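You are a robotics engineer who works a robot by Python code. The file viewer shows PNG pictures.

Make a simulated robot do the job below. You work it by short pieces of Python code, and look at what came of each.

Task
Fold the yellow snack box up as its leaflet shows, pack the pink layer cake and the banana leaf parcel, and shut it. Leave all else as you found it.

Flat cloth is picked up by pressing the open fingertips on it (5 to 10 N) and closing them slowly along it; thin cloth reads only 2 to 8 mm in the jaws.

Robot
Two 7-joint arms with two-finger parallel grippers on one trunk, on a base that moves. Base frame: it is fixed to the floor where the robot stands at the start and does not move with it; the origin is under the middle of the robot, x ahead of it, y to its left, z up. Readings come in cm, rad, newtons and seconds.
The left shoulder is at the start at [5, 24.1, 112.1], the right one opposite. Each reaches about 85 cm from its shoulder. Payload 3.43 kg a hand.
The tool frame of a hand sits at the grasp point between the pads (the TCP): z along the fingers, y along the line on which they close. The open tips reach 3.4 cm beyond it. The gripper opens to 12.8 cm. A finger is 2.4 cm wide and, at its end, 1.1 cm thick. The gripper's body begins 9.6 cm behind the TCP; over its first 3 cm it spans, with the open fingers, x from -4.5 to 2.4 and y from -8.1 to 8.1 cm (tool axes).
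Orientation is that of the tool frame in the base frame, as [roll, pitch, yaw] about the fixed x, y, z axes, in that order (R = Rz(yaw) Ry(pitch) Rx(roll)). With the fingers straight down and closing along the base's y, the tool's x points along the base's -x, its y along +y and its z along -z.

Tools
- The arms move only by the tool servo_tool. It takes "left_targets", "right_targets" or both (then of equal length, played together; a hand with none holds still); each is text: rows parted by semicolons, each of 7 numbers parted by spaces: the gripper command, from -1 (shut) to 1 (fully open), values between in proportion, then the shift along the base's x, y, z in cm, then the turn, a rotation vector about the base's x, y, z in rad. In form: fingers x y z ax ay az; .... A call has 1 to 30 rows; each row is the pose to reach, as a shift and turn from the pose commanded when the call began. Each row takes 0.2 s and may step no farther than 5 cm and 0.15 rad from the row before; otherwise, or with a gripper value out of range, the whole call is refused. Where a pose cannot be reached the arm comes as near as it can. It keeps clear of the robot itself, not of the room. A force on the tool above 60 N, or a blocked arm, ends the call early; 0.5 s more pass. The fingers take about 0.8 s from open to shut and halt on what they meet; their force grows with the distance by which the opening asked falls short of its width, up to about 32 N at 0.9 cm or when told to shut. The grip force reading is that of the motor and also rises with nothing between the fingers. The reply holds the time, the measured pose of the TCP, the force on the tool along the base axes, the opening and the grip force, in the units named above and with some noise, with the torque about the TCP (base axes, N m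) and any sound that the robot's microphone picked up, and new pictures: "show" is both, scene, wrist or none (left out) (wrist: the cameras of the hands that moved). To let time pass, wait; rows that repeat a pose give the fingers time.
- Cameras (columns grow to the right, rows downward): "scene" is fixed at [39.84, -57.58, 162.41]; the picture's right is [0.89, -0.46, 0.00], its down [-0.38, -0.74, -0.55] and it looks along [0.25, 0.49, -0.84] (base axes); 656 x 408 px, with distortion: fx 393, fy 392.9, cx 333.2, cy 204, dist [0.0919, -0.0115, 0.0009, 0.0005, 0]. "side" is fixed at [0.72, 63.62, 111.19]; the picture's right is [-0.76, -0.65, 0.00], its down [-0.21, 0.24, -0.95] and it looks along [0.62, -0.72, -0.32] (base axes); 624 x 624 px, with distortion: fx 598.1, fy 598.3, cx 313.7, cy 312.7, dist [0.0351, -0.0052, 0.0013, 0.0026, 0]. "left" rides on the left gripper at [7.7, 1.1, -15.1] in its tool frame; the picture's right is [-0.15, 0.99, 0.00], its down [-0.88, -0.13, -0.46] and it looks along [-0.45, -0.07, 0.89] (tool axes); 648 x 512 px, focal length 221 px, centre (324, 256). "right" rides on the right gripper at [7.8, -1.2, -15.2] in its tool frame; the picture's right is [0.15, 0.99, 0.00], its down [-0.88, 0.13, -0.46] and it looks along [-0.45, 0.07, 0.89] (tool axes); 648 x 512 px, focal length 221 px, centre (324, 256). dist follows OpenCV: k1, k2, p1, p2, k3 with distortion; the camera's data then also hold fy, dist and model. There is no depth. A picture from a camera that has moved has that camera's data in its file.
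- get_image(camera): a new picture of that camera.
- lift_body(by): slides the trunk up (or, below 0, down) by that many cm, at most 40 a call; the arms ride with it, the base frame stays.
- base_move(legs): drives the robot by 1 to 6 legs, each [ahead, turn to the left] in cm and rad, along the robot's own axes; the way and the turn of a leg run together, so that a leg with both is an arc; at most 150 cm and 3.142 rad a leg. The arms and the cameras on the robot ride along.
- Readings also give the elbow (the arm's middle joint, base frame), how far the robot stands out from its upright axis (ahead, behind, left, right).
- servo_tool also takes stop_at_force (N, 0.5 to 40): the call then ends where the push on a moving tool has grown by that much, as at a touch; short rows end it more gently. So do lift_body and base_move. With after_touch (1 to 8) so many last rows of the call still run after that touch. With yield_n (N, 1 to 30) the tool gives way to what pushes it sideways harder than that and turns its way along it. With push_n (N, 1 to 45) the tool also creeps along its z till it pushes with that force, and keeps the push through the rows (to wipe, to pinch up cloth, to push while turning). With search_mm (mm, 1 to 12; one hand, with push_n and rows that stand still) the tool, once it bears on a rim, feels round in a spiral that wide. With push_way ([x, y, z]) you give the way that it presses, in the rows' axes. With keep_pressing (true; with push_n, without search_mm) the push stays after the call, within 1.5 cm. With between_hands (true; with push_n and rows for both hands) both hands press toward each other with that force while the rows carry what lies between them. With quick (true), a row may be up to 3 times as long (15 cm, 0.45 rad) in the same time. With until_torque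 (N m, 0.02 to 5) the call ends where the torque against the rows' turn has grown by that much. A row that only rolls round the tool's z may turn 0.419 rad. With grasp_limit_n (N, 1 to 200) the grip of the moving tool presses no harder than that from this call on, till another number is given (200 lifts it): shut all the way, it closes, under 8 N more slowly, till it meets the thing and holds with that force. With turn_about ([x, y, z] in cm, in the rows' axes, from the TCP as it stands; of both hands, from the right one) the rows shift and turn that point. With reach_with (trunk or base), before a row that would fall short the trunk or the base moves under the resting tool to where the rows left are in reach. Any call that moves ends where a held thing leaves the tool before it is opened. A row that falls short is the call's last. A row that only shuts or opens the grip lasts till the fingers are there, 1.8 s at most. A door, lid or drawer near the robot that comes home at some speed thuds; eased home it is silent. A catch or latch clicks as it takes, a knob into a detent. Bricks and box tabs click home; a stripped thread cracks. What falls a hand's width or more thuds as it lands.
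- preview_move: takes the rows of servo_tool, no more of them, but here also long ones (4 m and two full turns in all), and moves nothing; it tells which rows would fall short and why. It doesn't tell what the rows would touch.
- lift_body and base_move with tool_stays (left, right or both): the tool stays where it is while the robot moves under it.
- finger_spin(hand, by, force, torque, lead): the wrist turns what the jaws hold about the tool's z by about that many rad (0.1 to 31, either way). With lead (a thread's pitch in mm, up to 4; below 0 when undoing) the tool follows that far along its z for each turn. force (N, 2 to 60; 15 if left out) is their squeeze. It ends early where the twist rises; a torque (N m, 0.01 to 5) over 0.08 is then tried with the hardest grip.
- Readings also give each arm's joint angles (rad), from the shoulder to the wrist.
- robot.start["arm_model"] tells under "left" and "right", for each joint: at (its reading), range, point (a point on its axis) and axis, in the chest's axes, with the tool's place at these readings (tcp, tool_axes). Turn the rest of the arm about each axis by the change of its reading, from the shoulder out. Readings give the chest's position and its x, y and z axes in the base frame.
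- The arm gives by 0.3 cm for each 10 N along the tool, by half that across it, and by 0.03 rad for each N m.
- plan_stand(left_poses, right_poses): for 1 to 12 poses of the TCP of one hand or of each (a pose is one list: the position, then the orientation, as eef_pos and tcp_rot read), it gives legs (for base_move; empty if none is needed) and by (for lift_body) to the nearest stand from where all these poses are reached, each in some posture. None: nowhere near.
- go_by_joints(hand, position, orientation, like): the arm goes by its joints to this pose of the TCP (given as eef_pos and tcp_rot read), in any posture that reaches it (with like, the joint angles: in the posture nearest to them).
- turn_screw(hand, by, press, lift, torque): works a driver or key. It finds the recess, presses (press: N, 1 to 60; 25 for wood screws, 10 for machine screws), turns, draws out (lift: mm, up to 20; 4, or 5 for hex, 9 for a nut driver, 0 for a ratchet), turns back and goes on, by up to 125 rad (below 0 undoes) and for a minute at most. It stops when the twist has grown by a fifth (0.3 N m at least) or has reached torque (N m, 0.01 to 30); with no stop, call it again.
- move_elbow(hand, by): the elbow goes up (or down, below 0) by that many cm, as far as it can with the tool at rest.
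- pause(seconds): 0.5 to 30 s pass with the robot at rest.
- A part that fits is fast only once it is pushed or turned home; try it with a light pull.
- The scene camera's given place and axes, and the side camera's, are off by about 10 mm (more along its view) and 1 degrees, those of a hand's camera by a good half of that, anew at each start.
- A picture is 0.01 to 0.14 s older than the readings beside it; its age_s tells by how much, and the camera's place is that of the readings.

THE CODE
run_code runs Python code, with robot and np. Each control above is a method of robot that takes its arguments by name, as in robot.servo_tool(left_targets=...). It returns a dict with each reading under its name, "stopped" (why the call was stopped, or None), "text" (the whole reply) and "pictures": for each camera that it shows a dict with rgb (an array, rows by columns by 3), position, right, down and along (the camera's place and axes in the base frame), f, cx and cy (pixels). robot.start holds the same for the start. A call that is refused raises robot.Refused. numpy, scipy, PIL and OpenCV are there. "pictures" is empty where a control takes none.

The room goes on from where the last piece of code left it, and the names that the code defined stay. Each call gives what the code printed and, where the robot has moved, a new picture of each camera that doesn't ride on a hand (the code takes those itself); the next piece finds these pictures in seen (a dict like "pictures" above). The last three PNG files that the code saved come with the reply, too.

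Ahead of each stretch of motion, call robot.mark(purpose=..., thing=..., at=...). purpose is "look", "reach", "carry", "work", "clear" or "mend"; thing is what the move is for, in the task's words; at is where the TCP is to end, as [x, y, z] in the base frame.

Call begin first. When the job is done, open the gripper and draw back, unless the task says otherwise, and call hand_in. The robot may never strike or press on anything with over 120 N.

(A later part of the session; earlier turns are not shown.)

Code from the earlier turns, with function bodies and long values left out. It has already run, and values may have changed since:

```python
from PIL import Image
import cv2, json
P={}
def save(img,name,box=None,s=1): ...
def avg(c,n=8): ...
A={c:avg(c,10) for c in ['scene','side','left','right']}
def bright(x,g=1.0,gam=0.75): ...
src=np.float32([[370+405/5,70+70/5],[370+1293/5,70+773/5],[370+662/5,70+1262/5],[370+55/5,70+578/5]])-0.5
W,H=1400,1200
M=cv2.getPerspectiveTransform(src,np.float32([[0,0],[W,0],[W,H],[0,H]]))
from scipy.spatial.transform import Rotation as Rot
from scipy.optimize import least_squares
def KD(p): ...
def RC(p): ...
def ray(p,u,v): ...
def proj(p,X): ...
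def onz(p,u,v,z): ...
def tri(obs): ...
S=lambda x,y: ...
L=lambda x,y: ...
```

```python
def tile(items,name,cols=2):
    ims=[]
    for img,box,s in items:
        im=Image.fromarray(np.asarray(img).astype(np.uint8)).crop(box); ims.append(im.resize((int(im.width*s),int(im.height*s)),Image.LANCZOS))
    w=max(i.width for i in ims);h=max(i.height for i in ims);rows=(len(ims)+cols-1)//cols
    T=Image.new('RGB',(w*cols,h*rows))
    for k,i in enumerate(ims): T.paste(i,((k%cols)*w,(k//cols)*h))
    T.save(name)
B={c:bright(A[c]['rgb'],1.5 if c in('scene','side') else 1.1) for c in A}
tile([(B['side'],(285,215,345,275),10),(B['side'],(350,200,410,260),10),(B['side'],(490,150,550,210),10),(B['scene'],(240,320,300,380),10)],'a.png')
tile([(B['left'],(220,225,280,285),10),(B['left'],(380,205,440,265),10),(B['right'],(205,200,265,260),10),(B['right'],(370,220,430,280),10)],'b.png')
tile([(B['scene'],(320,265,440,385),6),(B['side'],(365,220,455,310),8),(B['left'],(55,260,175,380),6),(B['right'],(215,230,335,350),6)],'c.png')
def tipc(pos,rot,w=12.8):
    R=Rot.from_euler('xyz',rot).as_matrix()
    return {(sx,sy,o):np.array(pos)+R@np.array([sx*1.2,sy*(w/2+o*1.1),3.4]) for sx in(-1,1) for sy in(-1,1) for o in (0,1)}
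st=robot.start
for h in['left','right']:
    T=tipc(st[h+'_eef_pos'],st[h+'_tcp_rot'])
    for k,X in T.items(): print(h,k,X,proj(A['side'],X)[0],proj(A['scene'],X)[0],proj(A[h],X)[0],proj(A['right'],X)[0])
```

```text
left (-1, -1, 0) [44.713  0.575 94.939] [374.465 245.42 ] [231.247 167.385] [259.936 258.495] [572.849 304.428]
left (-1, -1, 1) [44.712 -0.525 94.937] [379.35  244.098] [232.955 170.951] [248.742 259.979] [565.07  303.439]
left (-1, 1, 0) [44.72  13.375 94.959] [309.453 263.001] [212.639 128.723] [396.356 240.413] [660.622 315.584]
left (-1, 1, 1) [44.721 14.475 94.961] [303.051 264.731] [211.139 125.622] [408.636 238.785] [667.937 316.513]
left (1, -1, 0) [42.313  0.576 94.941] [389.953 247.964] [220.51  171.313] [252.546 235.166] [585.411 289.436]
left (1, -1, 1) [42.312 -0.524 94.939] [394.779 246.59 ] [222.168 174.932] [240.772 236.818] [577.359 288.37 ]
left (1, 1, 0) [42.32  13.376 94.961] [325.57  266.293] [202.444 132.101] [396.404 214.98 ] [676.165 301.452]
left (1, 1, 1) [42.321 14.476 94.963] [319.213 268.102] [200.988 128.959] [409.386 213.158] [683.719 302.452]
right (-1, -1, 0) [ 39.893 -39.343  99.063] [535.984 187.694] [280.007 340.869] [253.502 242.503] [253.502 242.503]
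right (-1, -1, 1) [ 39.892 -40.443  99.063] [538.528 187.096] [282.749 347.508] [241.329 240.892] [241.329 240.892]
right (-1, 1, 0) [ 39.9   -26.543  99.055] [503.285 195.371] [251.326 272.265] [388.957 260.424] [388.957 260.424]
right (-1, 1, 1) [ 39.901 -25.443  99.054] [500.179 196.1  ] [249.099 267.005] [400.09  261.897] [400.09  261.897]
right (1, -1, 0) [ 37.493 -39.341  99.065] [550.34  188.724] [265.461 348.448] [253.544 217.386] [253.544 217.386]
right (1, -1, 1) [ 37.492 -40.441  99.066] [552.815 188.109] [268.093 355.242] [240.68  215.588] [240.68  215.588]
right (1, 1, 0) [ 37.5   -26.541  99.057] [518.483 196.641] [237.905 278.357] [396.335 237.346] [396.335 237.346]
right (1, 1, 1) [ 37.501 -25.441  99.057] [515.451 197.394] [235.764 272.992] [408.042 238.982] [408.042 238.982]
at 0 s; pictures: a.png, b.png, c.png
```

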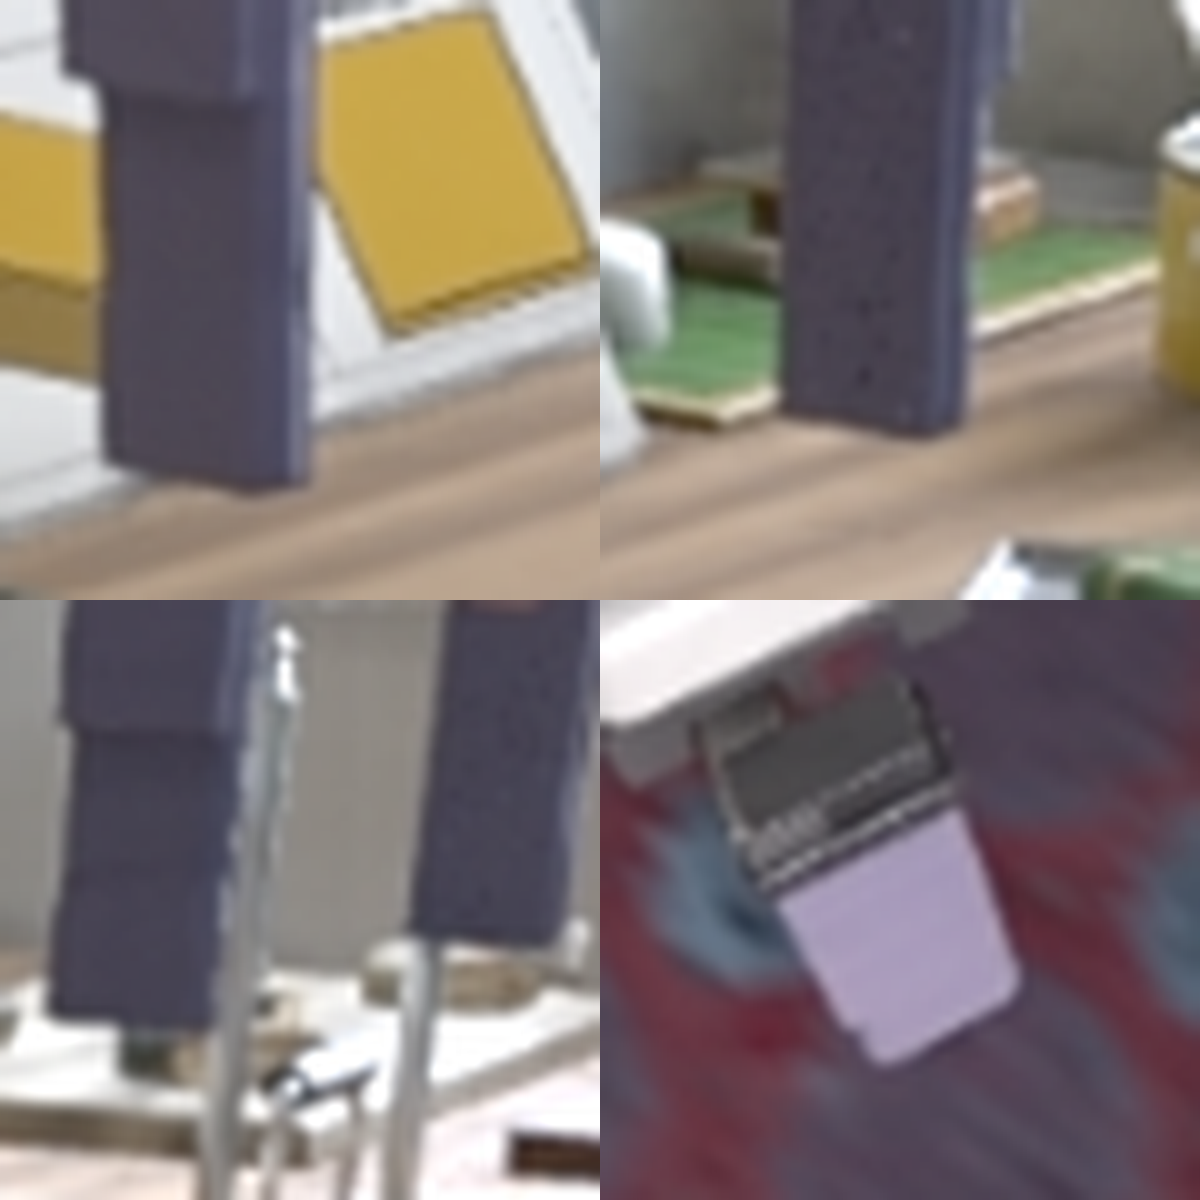

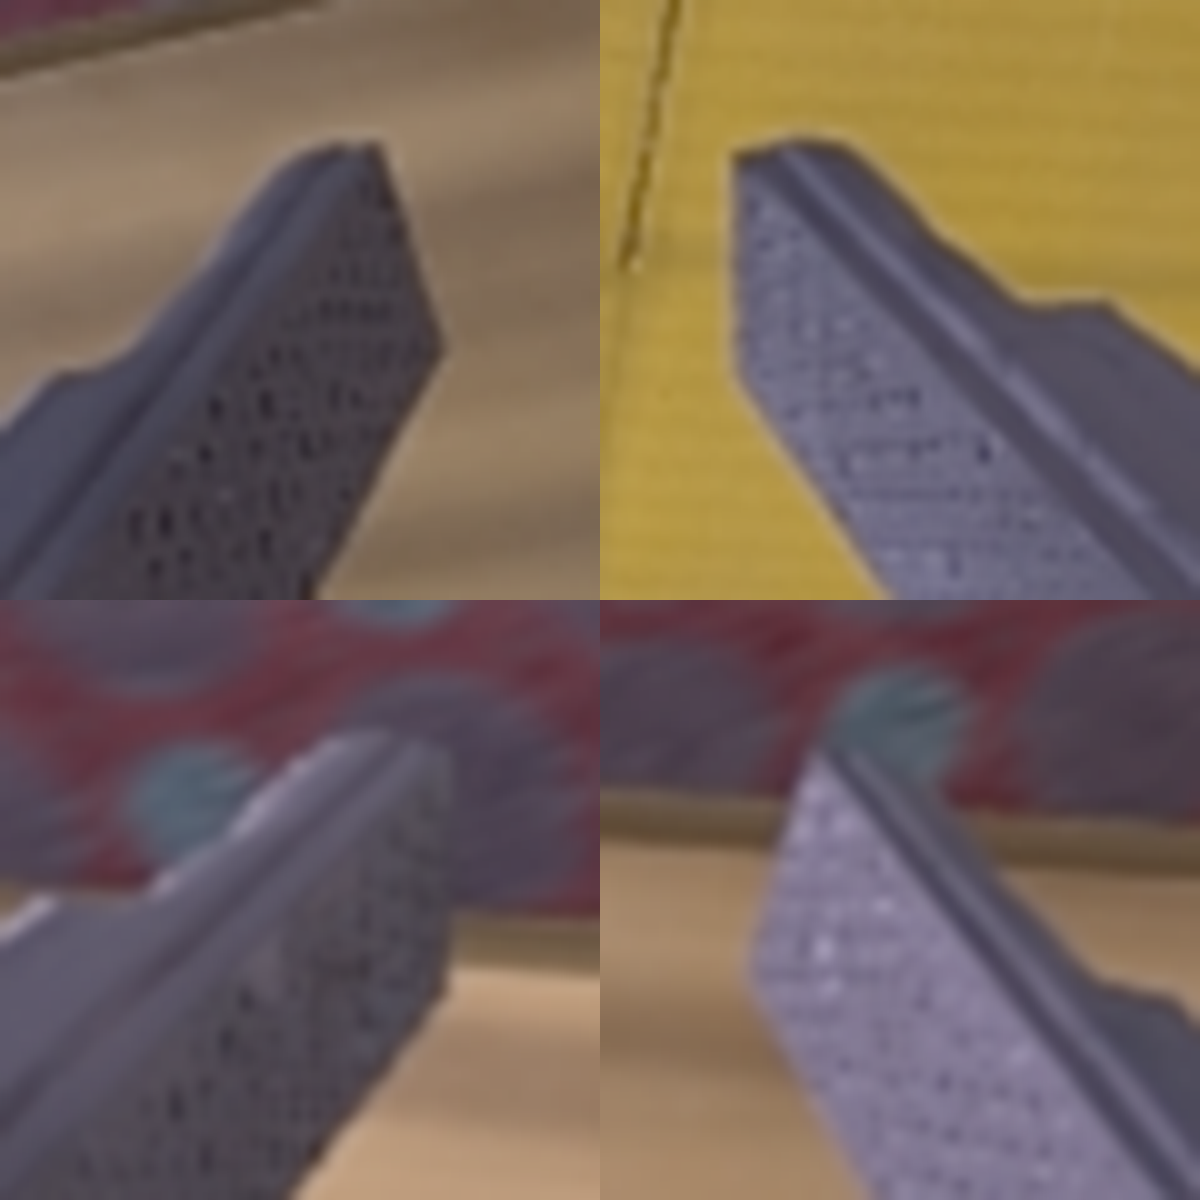

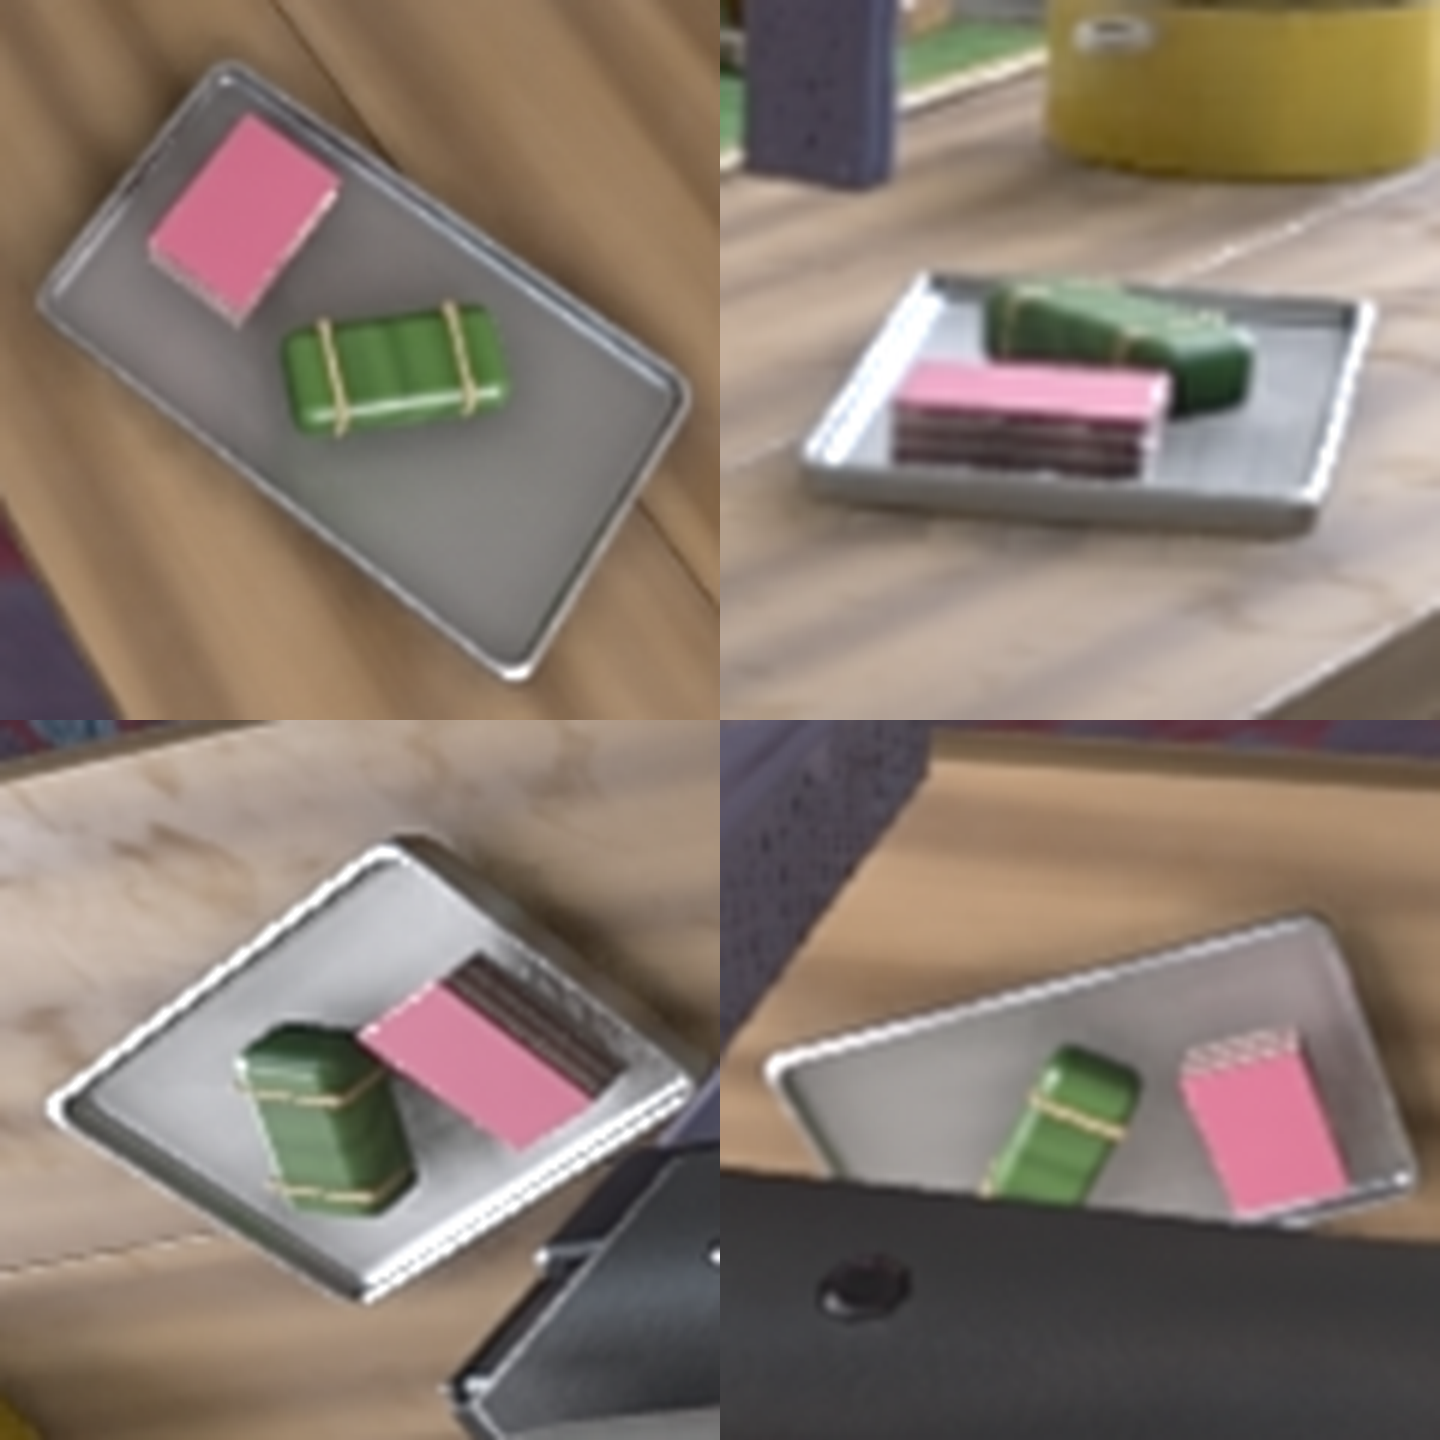

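```python
obs=[]
def add(c,off,s,d,o2=(0,0)):
    for k,(x,y) in d.items(): obs.append((c,k,off[0]+(x-o2[0])/s,off[1]+(y-o2[1])/s))
add('side',(10,280),4.5,dict(sLb=(68,485),fBL=(275,430),bL=(220,365),lL=(115,235),flL=(130,184),flR=(538,104),lR=(632,130),bR=(805,227),fBR=(890,278),sRb=(1035,240),sRf=(1275,373),eR1=(1355,420),eR2=(1371,457),eR3=(1255,495),fFR=(1128,421),iR=(1355,588),iL=(686,836),fFL=(450,628),eL3=(540,737),eL2=(362,795),eL1=(282,768),sLf=(220,698),sl1=(547,587),sl2=(689,544),sl3=(920,474),sl4=(1040,438)))
add('scene',(180,80),7,dict(sLb=(640,139),fBL=(665,217),bL=(795,196),lL=(1078,153),flL=(1187,159),flR=(1283,387),lR=(1190,428),bR=(893,495),fBR=(757,532),sRf=(440,703),fFR=(412,602),fFL=(350,269),sLf=(338,191),iR=(113,648),sl1=(368,312),sl2=(379,370),sl3=(405,485),sl4=(419,550)))
add('left',(330,140),6,dict(iR=(430,105),iL=(1140,150),eR1=(158,398),eR2=(203,325),eR3=(350,337),fFR=(318,552),sRf=(132,545),sRb=(85,931),fBR=(247,942),fFL=(984,588),eL3=(1076,378),eL2=(1222,385),eL1=(1222,462),sLf=(1161,602),sl1=(887,597),sl2=(761,590)))
add('right',(470,220),7,dict(iR=(860,101),eR1=(490,272),eR2=(576,221),fFR=(522,432),sRb=(97,700),fBR=(205,748),fBL=(632,880),sLb=(740,912),eL2=(1232,491),eL1=(1195,553),eL3=(1146,459),bL=(510,978),sl4=(572,467)))
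add('scene',(320,265),6,dict(c1=(147,243),c2=(248,112),c3=(341,178),c4=(240,312),t1=(42,305),t2=(228,66),t3=(686,392),t4=(516,674)))
add('side',(365,220),8,dict(c1=(1146,421),c2=(892,408),c3=(922,360),c4=(1168,372),t1=(1312,500),t2=(808,462),t3=(925,275),t4=(1368,302)),(720,0))
add('left',(55,260),6,dict(c1=(438,980),c2=(599,1106),c3=(523,1153),c4=(358,1032),t1=(393,846),t2=(690,1086),t3=(366,1299),t4=(52,1109)),(0,720))
add('right',(215,230),6,dict(c1=(1298,1053),c4=(1180,1078),t1=(1315,918),t2=(1412,1185),t4=(772,1064)),(720,720))
add('scene',(370,70),5,dict(lf1=(405,70),lf3=(662,1262)))
add('side',(160,120),7,dict(lf1=(48,92),lf3=(1362,865)))
# fingertips: name -> (hand,sx,sy,outer)
fo=[]
def addf(c,off,o2,d):
    for k,(x,y) in d.items(): fo.append((c,k,off[0]+(x-o2[0])/10,off[1]+(y-o2[1])/10))
addf('left',(220,225),(0,0),{('left',1,-1):(380,142),('left',-1,-1):(445,348)})
addf('left',(380,205),(600,0),{('left',1,1):(733,153),('left',-1,1):(735,372)})
addf('right',(205,200),(0,600),{('right',1,-1):(448,750),('right',-1,-1):(448,990)})
addf('right',(370,220),(600,600),{('right',1,1):(820,742),('right',-1,1):(750,970)})
addf('side',(350,200),(600,0),{('left',-1,-1):(780,414),('left',1,-1):(925,438)})
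addf('side',(285,215),(0,0),{('left',1,1):(313,480)})
addf('side',(490,150),(0,600),{('right',-1,-1):(411,936)})
cams=['scene','side','left','right']
names=sorted({o[1] for o in obs})
blank=[n for n in names if n[0] in 'sfbie' or n in('lL','lR')]
def adj(p,d):
    q=dict(p); R=Rot.from_rotvec(d[3:]).as_matrix()@RC(p)   # rotation in camera axes
    q['position']=np.array(p['position'])+RC(p).T@d[:3]; q['right'],q['down'],q['along']=R; return q
X0=np.array([tri([(A[c],u,v) for c,k,u,v in obs if k==n])[0] for n in names])
def res(x):
    C={c:adj(A[c],x[6*i:6*i+6]) for i,c in enumerate(cams)}; zt,hw=x[24:26]; X=dict(zip(names,x[26:].reshape(-1,3)))
    r=[]
    for c,k,u,v in obs: r+=list((proj(C[c],X[k])[0]-[u,v])/(0.8 if k[0]=='t' else 0.4))
    for c,(h,sx,sy),u,v in fo:
        Y=np.array(st[h+'_eef_pos'])+Rot.from_euler('xyz',st[h+'_tcp_rot']).apply([sx*hw,sy*6.4,3.4]); r+=list((proj(C[c],Y)[0]-[u,v])/0.8)
    for i,c in enumerate(cams):
        k=1 if i<2 else .55; r+=list(x[6*i:6*i+3]/(0.7*k))+list(x[6*i+3:6*i+6]/(0.012*k))
    for n in ['fBL','fBR','fFL','fFR','sl1','sl2','sl3','sl4']: r.append((X[n][2]-zt)/0.05)
    for a,b in [('c1','c2'),('c2','c3'),('c3','c4'),('t1','t2'),('t2','t3'),('t3','t4')]: r.append((X[a][2]-X[b][2])/0.08)
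    return np.array(r)
sol=least_squares(res,np.r_[np.zeros(24),80,1.1,X0.ravel()],loss='soft_l1')
x=sol.x; print(np.sqrt(np.mean(sol.fun**2)),x[:24].reshape(4,6),x[24:26])
CAL={c:x[6*i:6*i+6].copy() for i,c in enumerate(cams)}
X=dict(zip(names,x[26:].reshape(-1,3)))
ctr=np.mean([X[n] for n in['fBL','fBR','fFL','fFR']],0)
u=(X['flL']+X['flR']-X['iL']-X['iR']);th=np.arctan2(u[1],u[0]);print(ctr,th,np.degrees(th))
Rb=Rot.from_euler('z',th)
for n in names: print(n,X[n],Rb.inv().apply(X[n]-ctr))
```

```text
0.6230633510657543 [[-0.717 -0.218 -0.277 -0.022 -0.014  0.002]
 [ 0.525 -0.447  0.419  0.012 -0.006  0.002]
 [-0.028 -0.145 -1.283 -0.002  0.005 -0.001]
 [ 0.045  0.248 -0.152  0.003 -0.014 -0.001]] [80.033  1.135]
[58.113 23.487 80.03 ] -0.20304369971504665 -11.63354705039381
bL [72.011 29.992 80.05 ] [12.301  9.174  0.02 ]
bR [68.271 11.993 80.04 ] [12.268 -9.209  0.009]
c1 [ 56.088 -32.299  81.91 ] [  9.266 -55.049   1.88 ]
c2 [ 61.596 -29.81   81.918] [ 14.159 -51.499   1.888]
c3 [ 63.274 -33.474  81.933] [ 16.541 -54.75    1.902]
c4 [ 57.693 -35.989  81.943] [ 11.582 -58.338   1.913]
eL1 [50.744 39.688 80.031] [-10.485  14.383   0.001]
eL2 [48.554 39.114 79.984] [-12.514  13.378  -0.046]
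eL3 [47.781 35.369 79.957] [-12.516   9.555  -0.074]
eR1 [44.75  11.609 80.063] [-10.693 -14.329   0.033]
eR2 [42.988 12.985 80.032] [-12.696 -13.336   0.002]
eR3 [43.844 16.663 80.013] [-12.6    -9.561  -0.017]
fBL [66.615 31.243 80.057] [6.764 9.311 0.027]
fBR [62.816 12.975 79.997] [ 6.726 -9.348 -0.034]
fFL [53.467 34.063 80.022] [-6.683  9.422 -0.008]
fFR [49.554 15.667 80.045] [-6.806 -9.385  0.015]
flL [88.63  24.448 80.09 ] [29.696  7.095  0.06 ]
flR [85.576 10.59  80.153] [29.499 -7.094  0.123]
iL [42.218 35.599 79.958] [-18.011   8.658  -0.072]
iR [38.675 18.65  79.916] [-18.063  -8.657  -0.114]
lL [84.509 26.974 80.014] [25.15   8.739 -0.016]
lR [80.749  9.936 80.094] [24.903 -8.708  0.063]
lf1 [ 95.275  -6.556 106.484] [ 42.457 -21.932  26.453]
lf3 [ 83.939 -49.738  80.442] [ 40.061 -66.513   0.412]
sLb [67.632 36.362 80.02 ] [ 6.727 14.53  -0.011]
sLf [54.655 39.06  79.958] [-6.527 14.555 -0.072]
sRb [61.427  8.04  80.149] [  6.361 -14.462   0.119]
sRf [48.684 10.582 80.009] [ -6.633 -14.542  -0.021]
sl1 [53.395 31.466 80.025] [-6.23   6.864 -0.005]
sl2 [52.624 27.927 80.042] [-6.272  3.242  0.012]
sl3 [51.326 21.56  80.03 ] [-6.259 -3.256 -0.   ]
sl4 [50.561 18.001 80.041] [-6.29  -6.897  0.01 ]
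t1 [ 51.783 -32.297  80.789] [  5.048 -55.914   0.759]
t2 [ 62.164 -27.501  80.806] [ 14.249 -49.124   0.776]
t3 [ 70.392 -44.755  80.808] [ 25.787 -64.364   0.778]
t4 [ 59.937 -49.728  80.833] [ 16.55  -71.343   0.802]
at 0 s; pictures: none, as the robot has not moved
```

```python
def cal(p,c): return adj(p,CAL[c])
C={c:cal(A[c],c) for c in cams}
def ortho(p,z,xr,yr,s=14,img=None,grid=5,origin=(0,0),ang=0):
    xs=xr[1]-(np.arange(int((xr[1]-xr[0])*s))+.5)/s; ys=yr[1]-(np.arange(int((yr[1]-yr[0])*s))+.5)/s
    XX,YY=np.meshgrid(xs,ys,indexing='ij'); c_,s_=np.cos(ang),np.sin(ang)
    Pw=np.stack([origin[0]+c_*XX.ravel()-s_*YY.ravel(),origin[1]+s_*XX.ravel()+c_*YY.ravel(),np.full(XX.size,z)],1)
    uv=proj(p,Pw)-.5; uv[(Pw-p['position'])@np.array(p['along'])<0]=-10
    uv=uv.reshape(XX.shape+(2,)).astype(np.float32)
    im=cv2.remap(np.asarray(bright(p['rgb'],1.3) if img is None else img,np.float32),uv[...,0],uv[...,1],cv2.INTER_CUBIC).clip(0,255).astype(np.uint8)
    if grid:
        ov=im.copy()
        for gx in range(int(np.ceil(xr[0]/grid))*grid,int(xr[1])+1,grid):
            r=int((xr[1]-gx)*s); cv2.line(ov,(0,r),(im.shape[1],r),(0,255,255),1)
        for gy in range(int(np.ceil(yr[0]/grid))*grid,int(yr[1])+1,grid):
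            r=int((yr[1]-gy)*s); cv2.line(ov,(r,0),(r,im.shape[0]),(0,255,255),1)
        im=cv2.addWeighted(ov,.35,im,.65,0)
        for gx in range(int(np.ceil(xr[0]/grid))*grid,int(xr[1])+1,grid): cv2.putText(im,str(gx),(2,int((xr[1]-gx)*s)-2),0,.5,(255,255,255),1)
        for gy in range(int(np.ceil(yr[0]/grid))*grid,int(yr[1])+1,grid): cv2.putText(im,str(gy),(int((yr[1]-gy)*s)+2,14),0,.5,(255,255,255),1)
    return im
save(ortho(C['scene'],79.9,(30,105),(-65,65),10),'a.png')
save(ortho(C['left'],80.03,(-22,10),(-20,20),35,origin=ctr[:2],ang=th),'b.png')
save(ortho(C['side'],80.03,(-22,32),(-24,20),26,origin=ctr[:2],ang=th),'c.png')
```

```text
at 0 s; pictures: a.png, b.png, c.png
```

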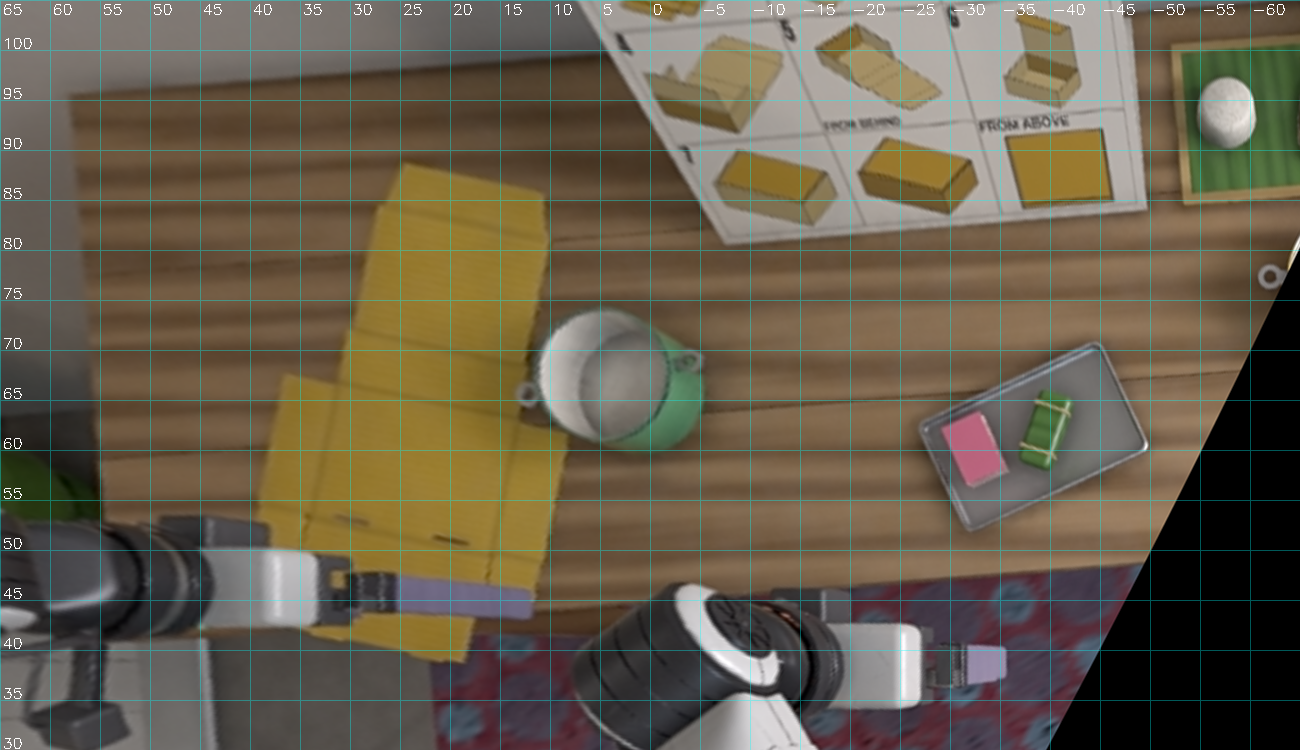

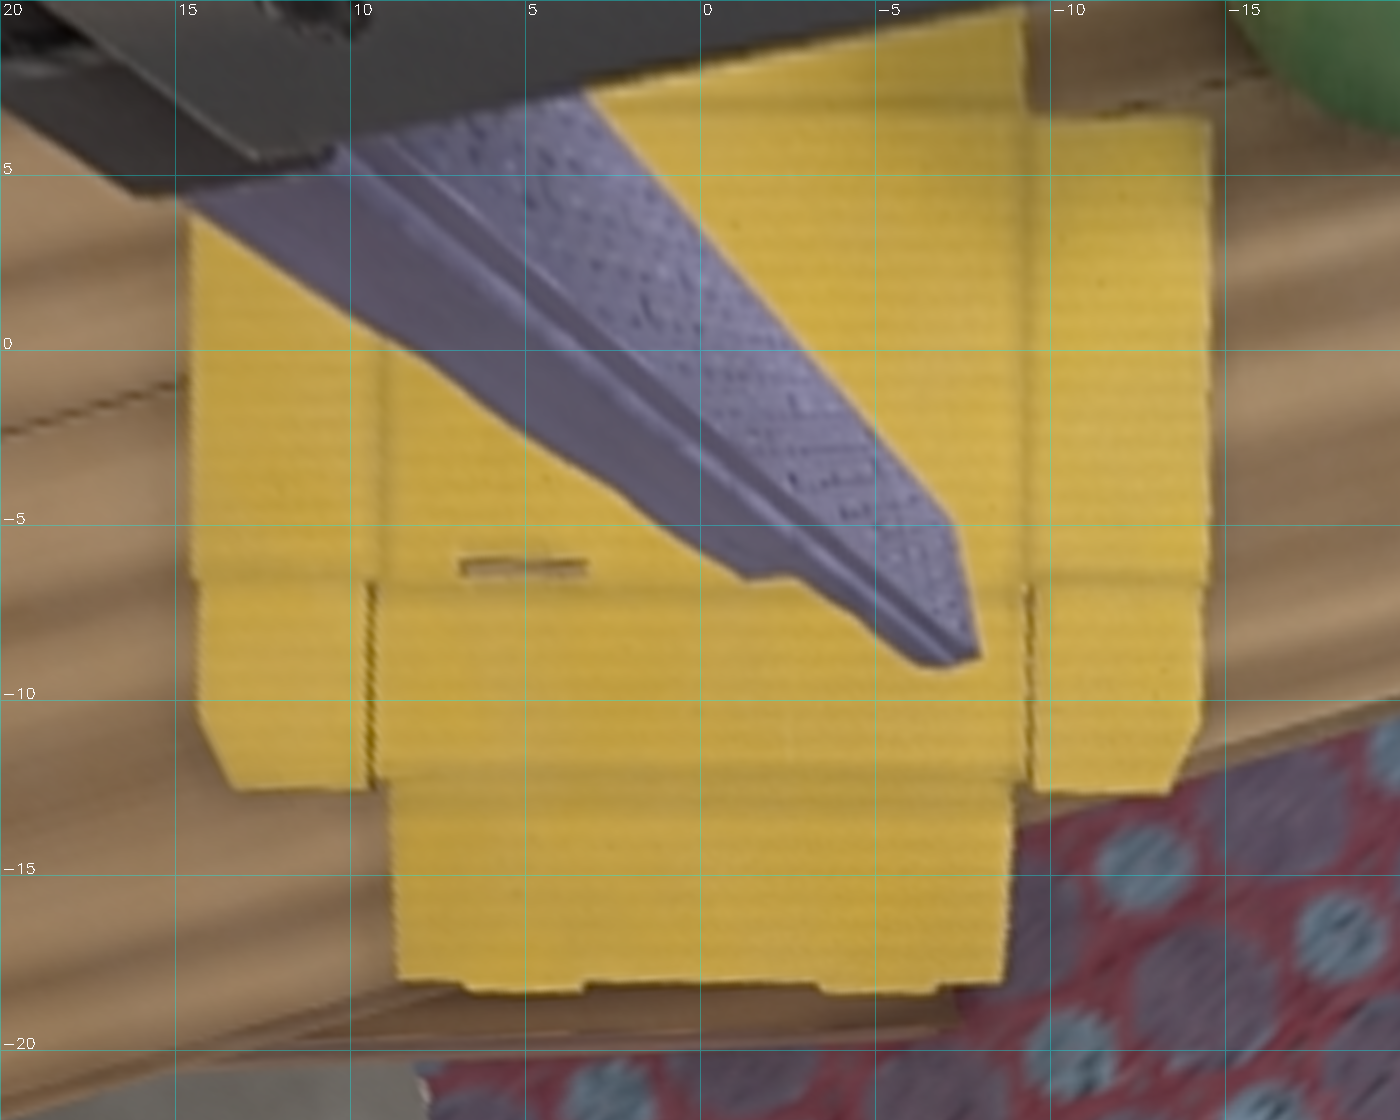

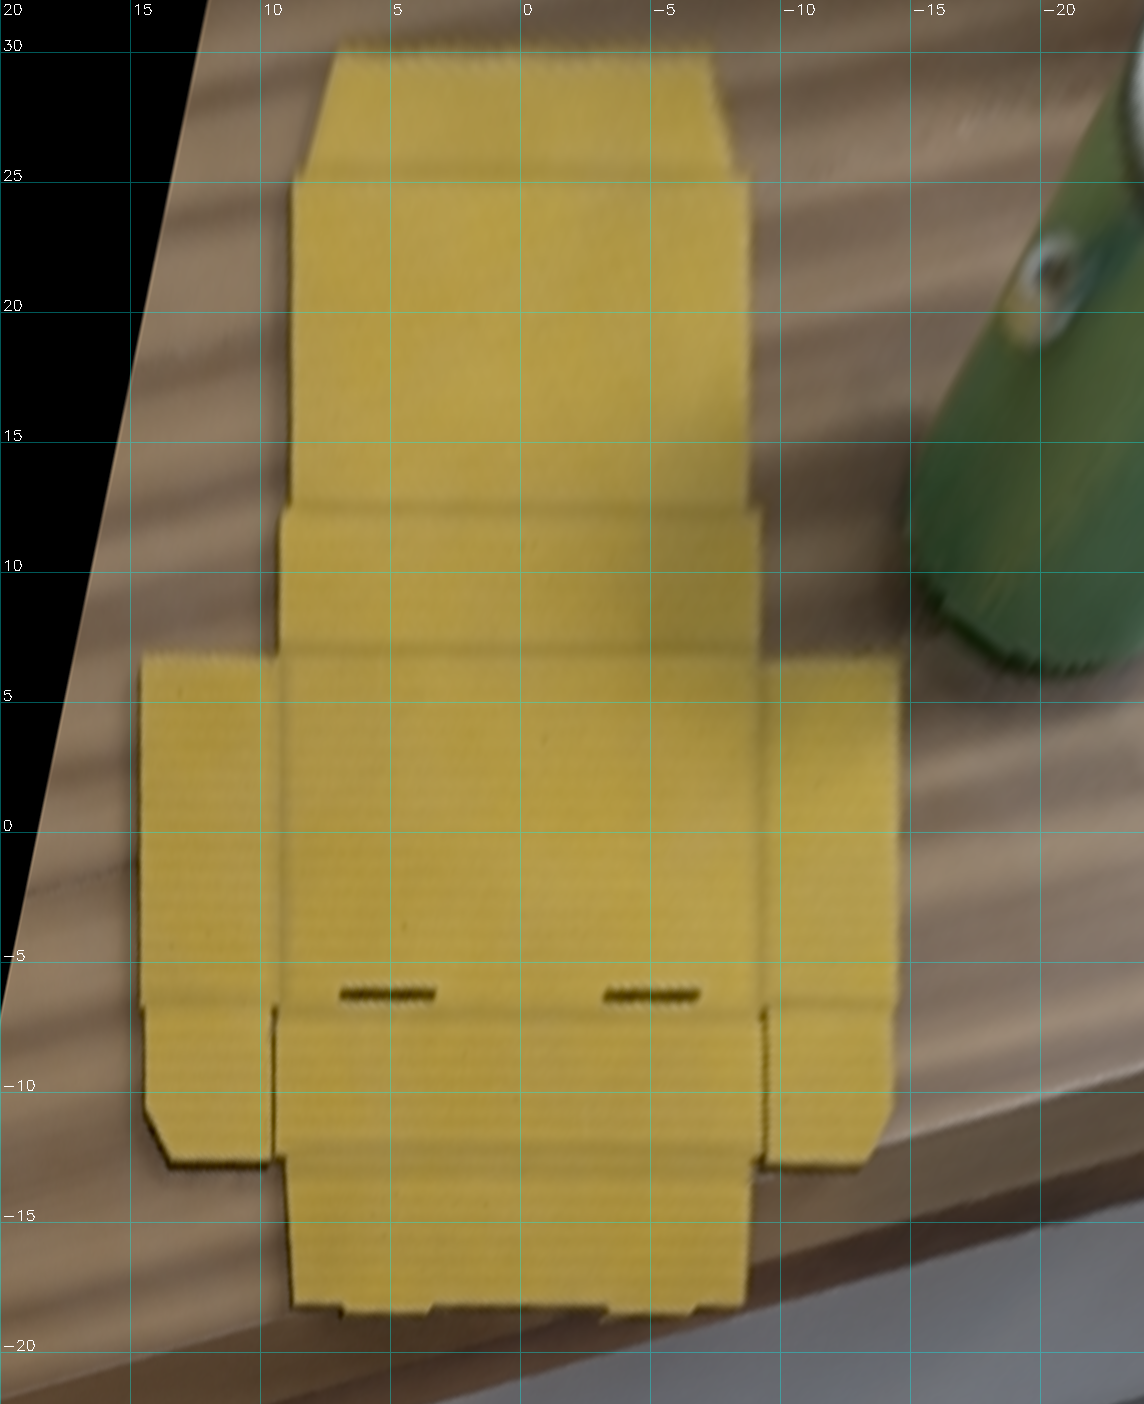

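```python
AM=st['arm_model']
def fk(h,q,chest=(0,0,112.12),full=False):
    m=AM[h]; R=np.eye(3); t=np.zeros(3); pts=[];axs=[]
    for i in range(7):
        p=np.array(m['point'][i]); a=np.array(m['axis'][i]); a=a/np.linalg.norm(a)
        pts.append(R@p+t+chest); axs.append(R@a)
        Ri=cv2.Rodrigues(a*(q[i]-m['at'][i]))[0]; t=t+R@(p-Ri@p); R=R@Ri
    pos=R@np.array(m['tcp'])+t+chest; Rt=R@np.array(m['tool_axes']).T
    return (pos,Rt,np.array(pts),np.array(axs)) if full else (pos,Rt)
def ik(h,pos,R,q0,chest=(0,0,112.12),it=60):
    q=np.array(q0,float); rg=np.array(AM[h]['range']); mid=rg.mean(1); half=(rg[:,1]-rg[:,0])/2
    for k in range(it):
        p,Rt,pts,axs=fk(h,q,chest,True)
        e=np.r_[(pos-p)/30,Rot.from_matrix(R@Rt.T).as_rotvec()]
        J=np.vstack([np.cross(axs,p-pts).T/30,axs.T])
        Ji=J.T@np.linalg.inv(J@J.T+1e-3*np.eye(6))
        g=-((q-mid)/half)**5*0.15*(k<it-15)
        dq=Ji@e+(np.eye(7)-Ji@J)@g; dq*=min(1,.25/(abs(dq).max()+1e-9))
        q=np.clip(q+dq,rg[:,0],rg[:,1])
    p,Rt,pts,axs=fk(h,q,chest,True)
    return q,np.linalg.norm(pos-p),Rot.from_matrix(R@Rt.T).magnitude(),pts
def gboxes(w,h):
    s=1 if h=='left' else -1; b=[]
    for sg in(-1,1):
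        b.append(((-1.2,1.2),tuple(sorted((sg*w/2,sg*(w/2+1.1)))),(-1.1,3.4)))
        b.append(((-1.3,1.3),tuple(sorted((sg*w/2,sg*(w/2+1.7)))),(-9.6,-1.1)))
    b.append(((-4.5,2.4),(-8.1,8.1),(-12.6,-9.6)))
    b.append(((-3.5,3.5),(-7,7),(-18,-12.6)))
    b.append(((5.5,10),(s*1.1-2.3,s*1.1+2.3),(-18.5,-14)))
    b.append(((-5,5),(-5,5),(-28.5,-18)))
    return b
def corners(b): return np.array([[x,y,z] for x in b[0] for y in b[1] for z in b[2]],float)
ED=[(0,1),(2,3),(4,5),(6,7),(0,2),(1,3),(4,6),(5,7),(0,4),(1,5),(2,6),(3,7)]
def overlay(p,segs,box,s,g=1.4,col=(0,255,255)):
    im=Image.fromarray(bright(p['rgb'].astype(float),g).astype(np.uint8)).crop(box); im=np.array(im.resize((int(im.width*s),int(im.height*s)),Image.LANCZOS))
    for a,b in segs:
        Q=np.linspace(a,b,5)
        if ((Q-p['position'])@np.array(p['along'])).min()<1: continue
        uv=(proj(p,Q)-box[:2])*s
        cv2.polylines(im,[np.round((uv-.5)*16).astype(np.int32)],False,col,1,cv2.LINE_AA,4)
    return im
def gsegs(pos,R,w,h):
    out=[]
    for b in gboxes(w,h):
        c=corners(b)@R.T+pos; out+=[(c[i],c[j]) for i,j in ED]
    return out
def pose(r,h): return np.array(r[h+'_eef_pos'],float),Rot.from_euler('xyz',r[h+'_tcp_rot']).as_matrix()
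sg=gsegs(*pose(st,'left'),12.8,'left')+gsegs(*pose(st,'right'),12.8,'right')
save(overlay(C['side'],sg,(120,0,624,300),2.8),'a.png'); save(overlay(C['scene'],sg,(0,0,400,408),3.3),'b.png')
Lc=lambda x,y:(C['left'],x/2,y/2); Rc=lambda x,y:(C['right'],x/2,y/2)
print('cup',tri([Lc(338,152),Rc(590,110)]),'glass',tri([Lc(285,95),Rc(550,25)]))
e=[onz(C['side'],10+x/4.5,280+y/4.5,79.85) for x,y in[(612,898),(1440,405)]]+[onz(C['scene'],180+x/7,80+y/7,79.85) for x,y in[(310,745),(435,975)]]+[onz(C['right'],215+(x-720)/6,230+(y-720)/6,79.85) for x,y in[(940,760),(1430,788)]]+[onz(C['right'],470+x/7,220+y/7,79.85) for x,y in[(10,215),(520,240)]]
print(np.array(e))
print('pot handle',tri([(C['side'],10+965/4.5,280+97/4.5),(C['scene'],180+828/7,80+524/7)]))
```

```text
cup (array([  3.193, -48.105,   7.059]), [array([-0. , -0.1]), array([-0. ,  0.1])]) glass (array([ -9.01 , -57.505,   0.912]), [array([-0.8, -1.7]), array([-0.1,  1.8])])
[[ 41.678  37.75   79.85 ]
 [ 43.94    8.888  79.85 ]
 [ 43.765  10.928  79.85 ]
 [ 44.357  -0.804  79.85 ]
 [ 48.331 -44.427  79.85 ]
 [ 47.068 -29.347  79.85 ]
 [ 45.142  -2.594  79.85 ]
 [ 43.797  12.013  79.85 ]]
pot handle (array([64.12 ,  8.408, 84.497]), [array([0.1, 0.1]), array([ 0. , -0.1])])
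at 0 s; pictures: a.png, b.png
```

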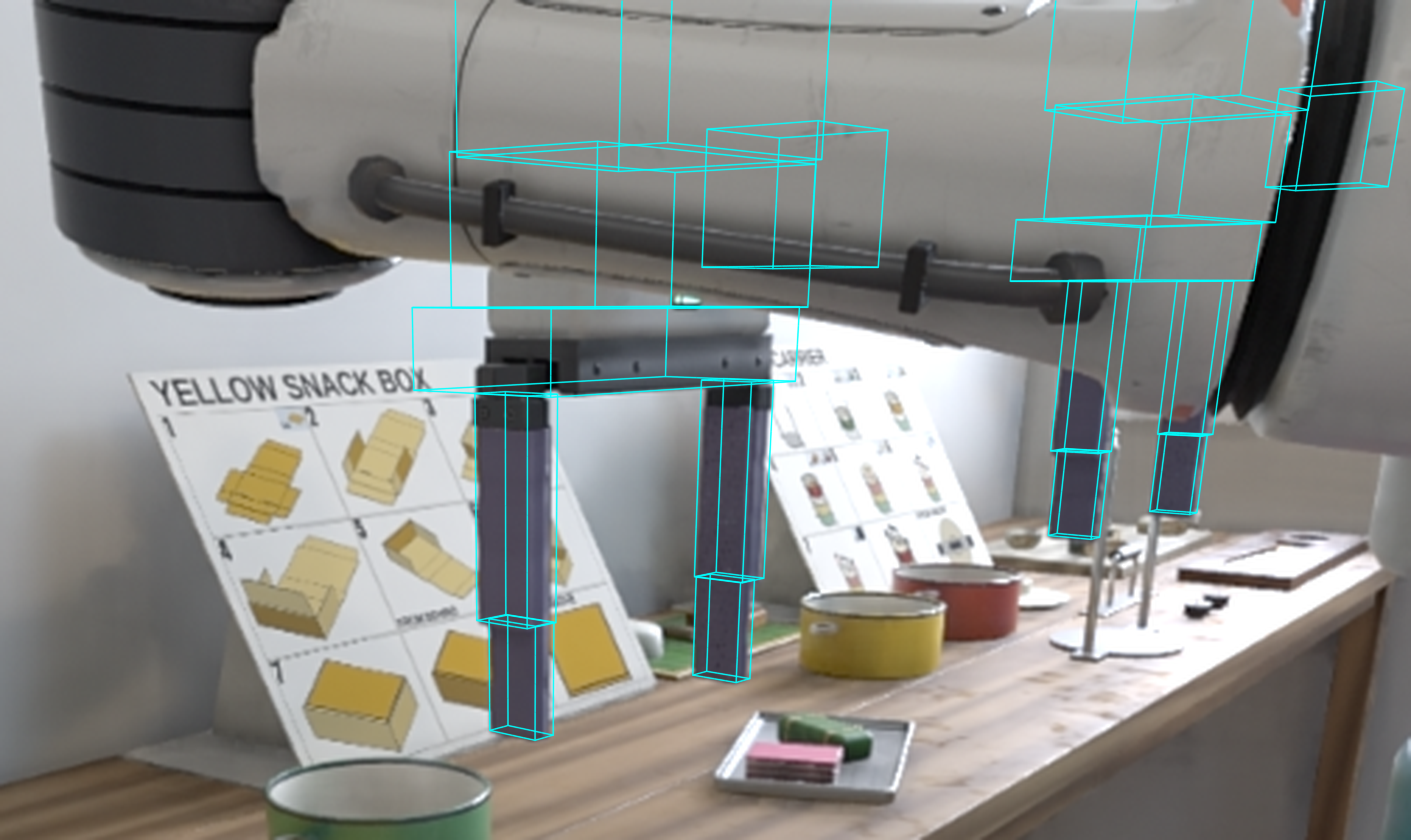

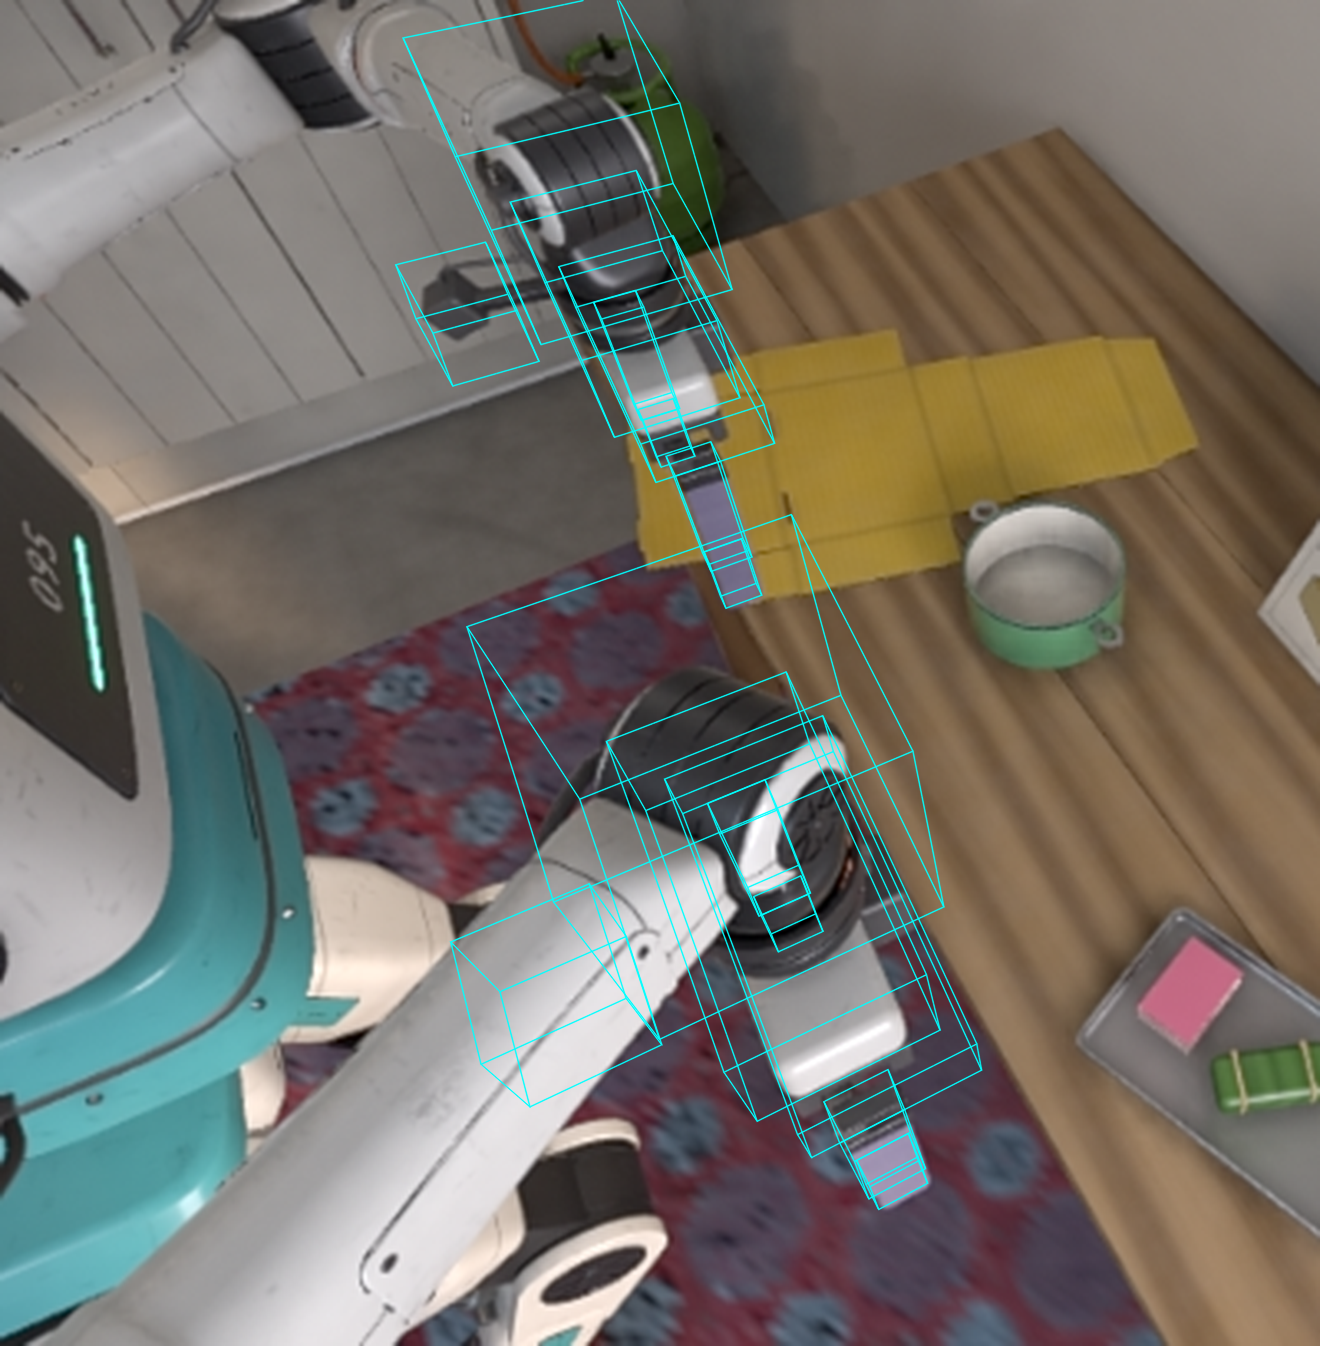

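```python
rad=np.radians
ZT=80.0
class Frame:
    def __init__(s,x,y,th,z=None): s.o=np.array([x,y,ZT if z is None else z],float); s.th=th; s.R=Rot.from_euler('z',th).as_matrix()
    def w(s,p): return s.o+np.array(p,float)@s.R.T
    def l(s,p): return (np.array(p,float)-s.o)@s.R
def ori(psi,dl,roll=0):
    p,d=rad(psi),rad(dl); z=np.array([np.cos(d)*np.cos(p),np.cos(d)*np.sin(p),-np.sin(d)]); x=np.array([np.sin(d)*np.cos(p),np.sin(d)*np.sin(p),np.cos(d)])
    return np.stack([x,np.cross(z,x),z],1)@Rot.from_euler('z',rad(roll)).as_matrix()
def PT(F,p,Rl,tp=(0,0,3.4)):
    R=F.R@Rl; return F.w(p)-R@np.array(tp,float),R
F0=Frame(ctr[0],ctr[1],th); F1=Frame(46.6,21.3,0.08)
LOW=(-1.15,0,3.4); BL=(1.15,1.1,3.4); BR=(1.15,-1.1,3.4)
def chk(h,lst,q=None,chest=(0,0,112.12)):
    q=st[h+'_joint angles'] if q is None else q
    for n,(p,R) in lst:
        q,e,er,pts=ik(h,p,R,q,chest); print(h,n.ljust(10),'err %.2f %.3f'%(e,er),np.round(q,2),'elbow',np.round(pts[3]),'wrist',np.round(pts[5]))
F2=Frame(51.5,21.5,0.08)
chk('right',[('drag0',PT(F0,(2,-1,0),ori(55,50),LOW)),('drag1',PT(F1,(2,-1,0),ori(55,50),LOW)),('wall0',PT(F1,(-6.1,-16,-2),ori(50,40),BR)),('wall1',PT(F1,(-6.1,-7,3.5),ori(50,40),BR)),
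 ('earR',PT(F1,(-11,-10,3.5),ori(50,40),BR)),('earL',PT(F1,(-11,12,3.5),ori(0,45))),('fw0',PT(F1,(-11,-10,-2),ori(90,45))),('fw1',PT(F1,(-6,0,10),ori(90,55))),('fw2',PT(F1,(-6.5,0,1.5),ori(90,60))),('lift',PT(F2,(-6.5,0,10),ori(90,60))),('flap',PT(F2,(9,0,21),ori(90,20))),('pack',PT(F2,(0,4,0.7),ori(45,65)))])
chk('left',[('wall0',PT(F1,(-6.1,16,-2),ori(-50,40),BL)),('wall1',PT(F1,(-6.1,7,3.5),ori(-50,40),BL)),('hold',PT(F1,(3.5,2,0),ori(-90,50),LOW)),('lid0',PT(F2,(20,6,9),ori(-90,0,90))),('lid0',PT(F2,(20,6,9),ori(-90,0,-90))),('lid1',PT(F2,(7,6,16),ori(-90,0,0)))])
```

```text
right drag0      err 39.39 0.661 [-1.15  2.57  1.08  1.66  0.85 -0.67 -1.7 ] elbow [ 30. -40. 122.] wrist [ 49. -17. 115.]
right drag1      err 30.98 0.556 [-1.15  2.57  1.07  1.87  0.8  -0.58 -1.85] elbow [ 30. -40. 122.] wrist [ 43. -14. 113.]
right wall0      err 14.67 0.284 [-1.15  2.57  0.66  2.22 -0.18 -0.7  -1.12] elbow [ 30. -40. 122.] wrist [ 33. -18. 101.]
right wall1      err 19.65 0.390 [-1.15  2.57  0.95  2.24  0.23 -0.81 -1.34] elbow [ 30. -40. 122.] wrist [ 33. -13. 107.]
right earR       err 16.52 0.353 [-1.15  2.57  0.89  2.4   0.14 -0.93 -1.28] elbow [ 30. -40. 122.] wrist [ 28. -14. 106.]
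right earL       err 57.45 2.100 [-1.15  2.57  1.34  2.24  1.45 -1.99  0.61] elbow [ 30. -39. 123.] wrist [ 31. -10. 117.]
right fw0        err 16.05 0.315 [-1.15  2.57  0.82  1.97  2.24 -0.09  2.37] elbow [ 30. -40. 122.] wrist [ 41. -17. 105.]
right fw1        err 22.77 0.451 [-1.15  2.57  1.24  1.75  1.98 -0.63  2.91] elbow [ 30. -39. 123.] wrist [ 45. -14. 119.]
right fw2        err 27.46 0.496 [-1.15  2.57  1.11  1.79  1.77 -0.55  3.  ] elbow [ 30. -39. 122.] wrist [ 45. -15. 115.]
right lift       err 26.07 0.505 [-1.15  2.57  1.26  1.6   2.06 -0.76  2.8 ] elbow [ 30. -39. 123.] wrist [ 49. -16. 121.]
right flap       err 31.56 0.536 [-1.15  2.57  1.38  1.15  2.86 -0.72  1.75] elbow [ 30. -39. 123.] wrist [ 56. -25. 129.]
right pack       err 41.64 0.850 [-0.81  2.57  0.49  2.02  2.86  0.5   2.53] elbow [ 25. -40. 129.] wrist [ 41. -23. 110.]
left wall0      err 0.00 0.000 [ 0.89  1.74 -1.61  1.88 -0.31  0.46 -1.79] elbow [  2.  55. 114.] wrist [25. 53. 94.]
left wall1      err 0.00 0.000 [ 0.55  1.78 -1.15  2.21 -0.82  0.24 -1.12] elbow [  3.  55. 117.] wrist [ 26.  44. 100.]
left hold       err 0.00 0.000 [ 0.92  1.   -0.98  1.49 -1.26  1.28 -1.21] elbow [ 20.  49. 102.] wrist [ 49.  40. 101.]
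left lid0       err 9.54 0.457 [ 1.15  0.48 -0.38  0.13 -1.07  1.73 -3.  ] elbow [ 31.  38. 102.] wrist [56. 51. 93.]
left lid0       err 13.21 0.087 [ 1.12  0.53 -0.38  0.28 -1.06  1.85 -0.24] elbow [ 30.  39. 102.] wrist [57. 52. 96.]
left lid1       err 0.47 0.004 [ 1.24  0.54 -0.55  0.05 -0.97  2.   -1.84] elbow [ 31.  39. 105.] wrist [55. 55. 96.]
at 0 s; pictures: none, as the robot has not moved
```

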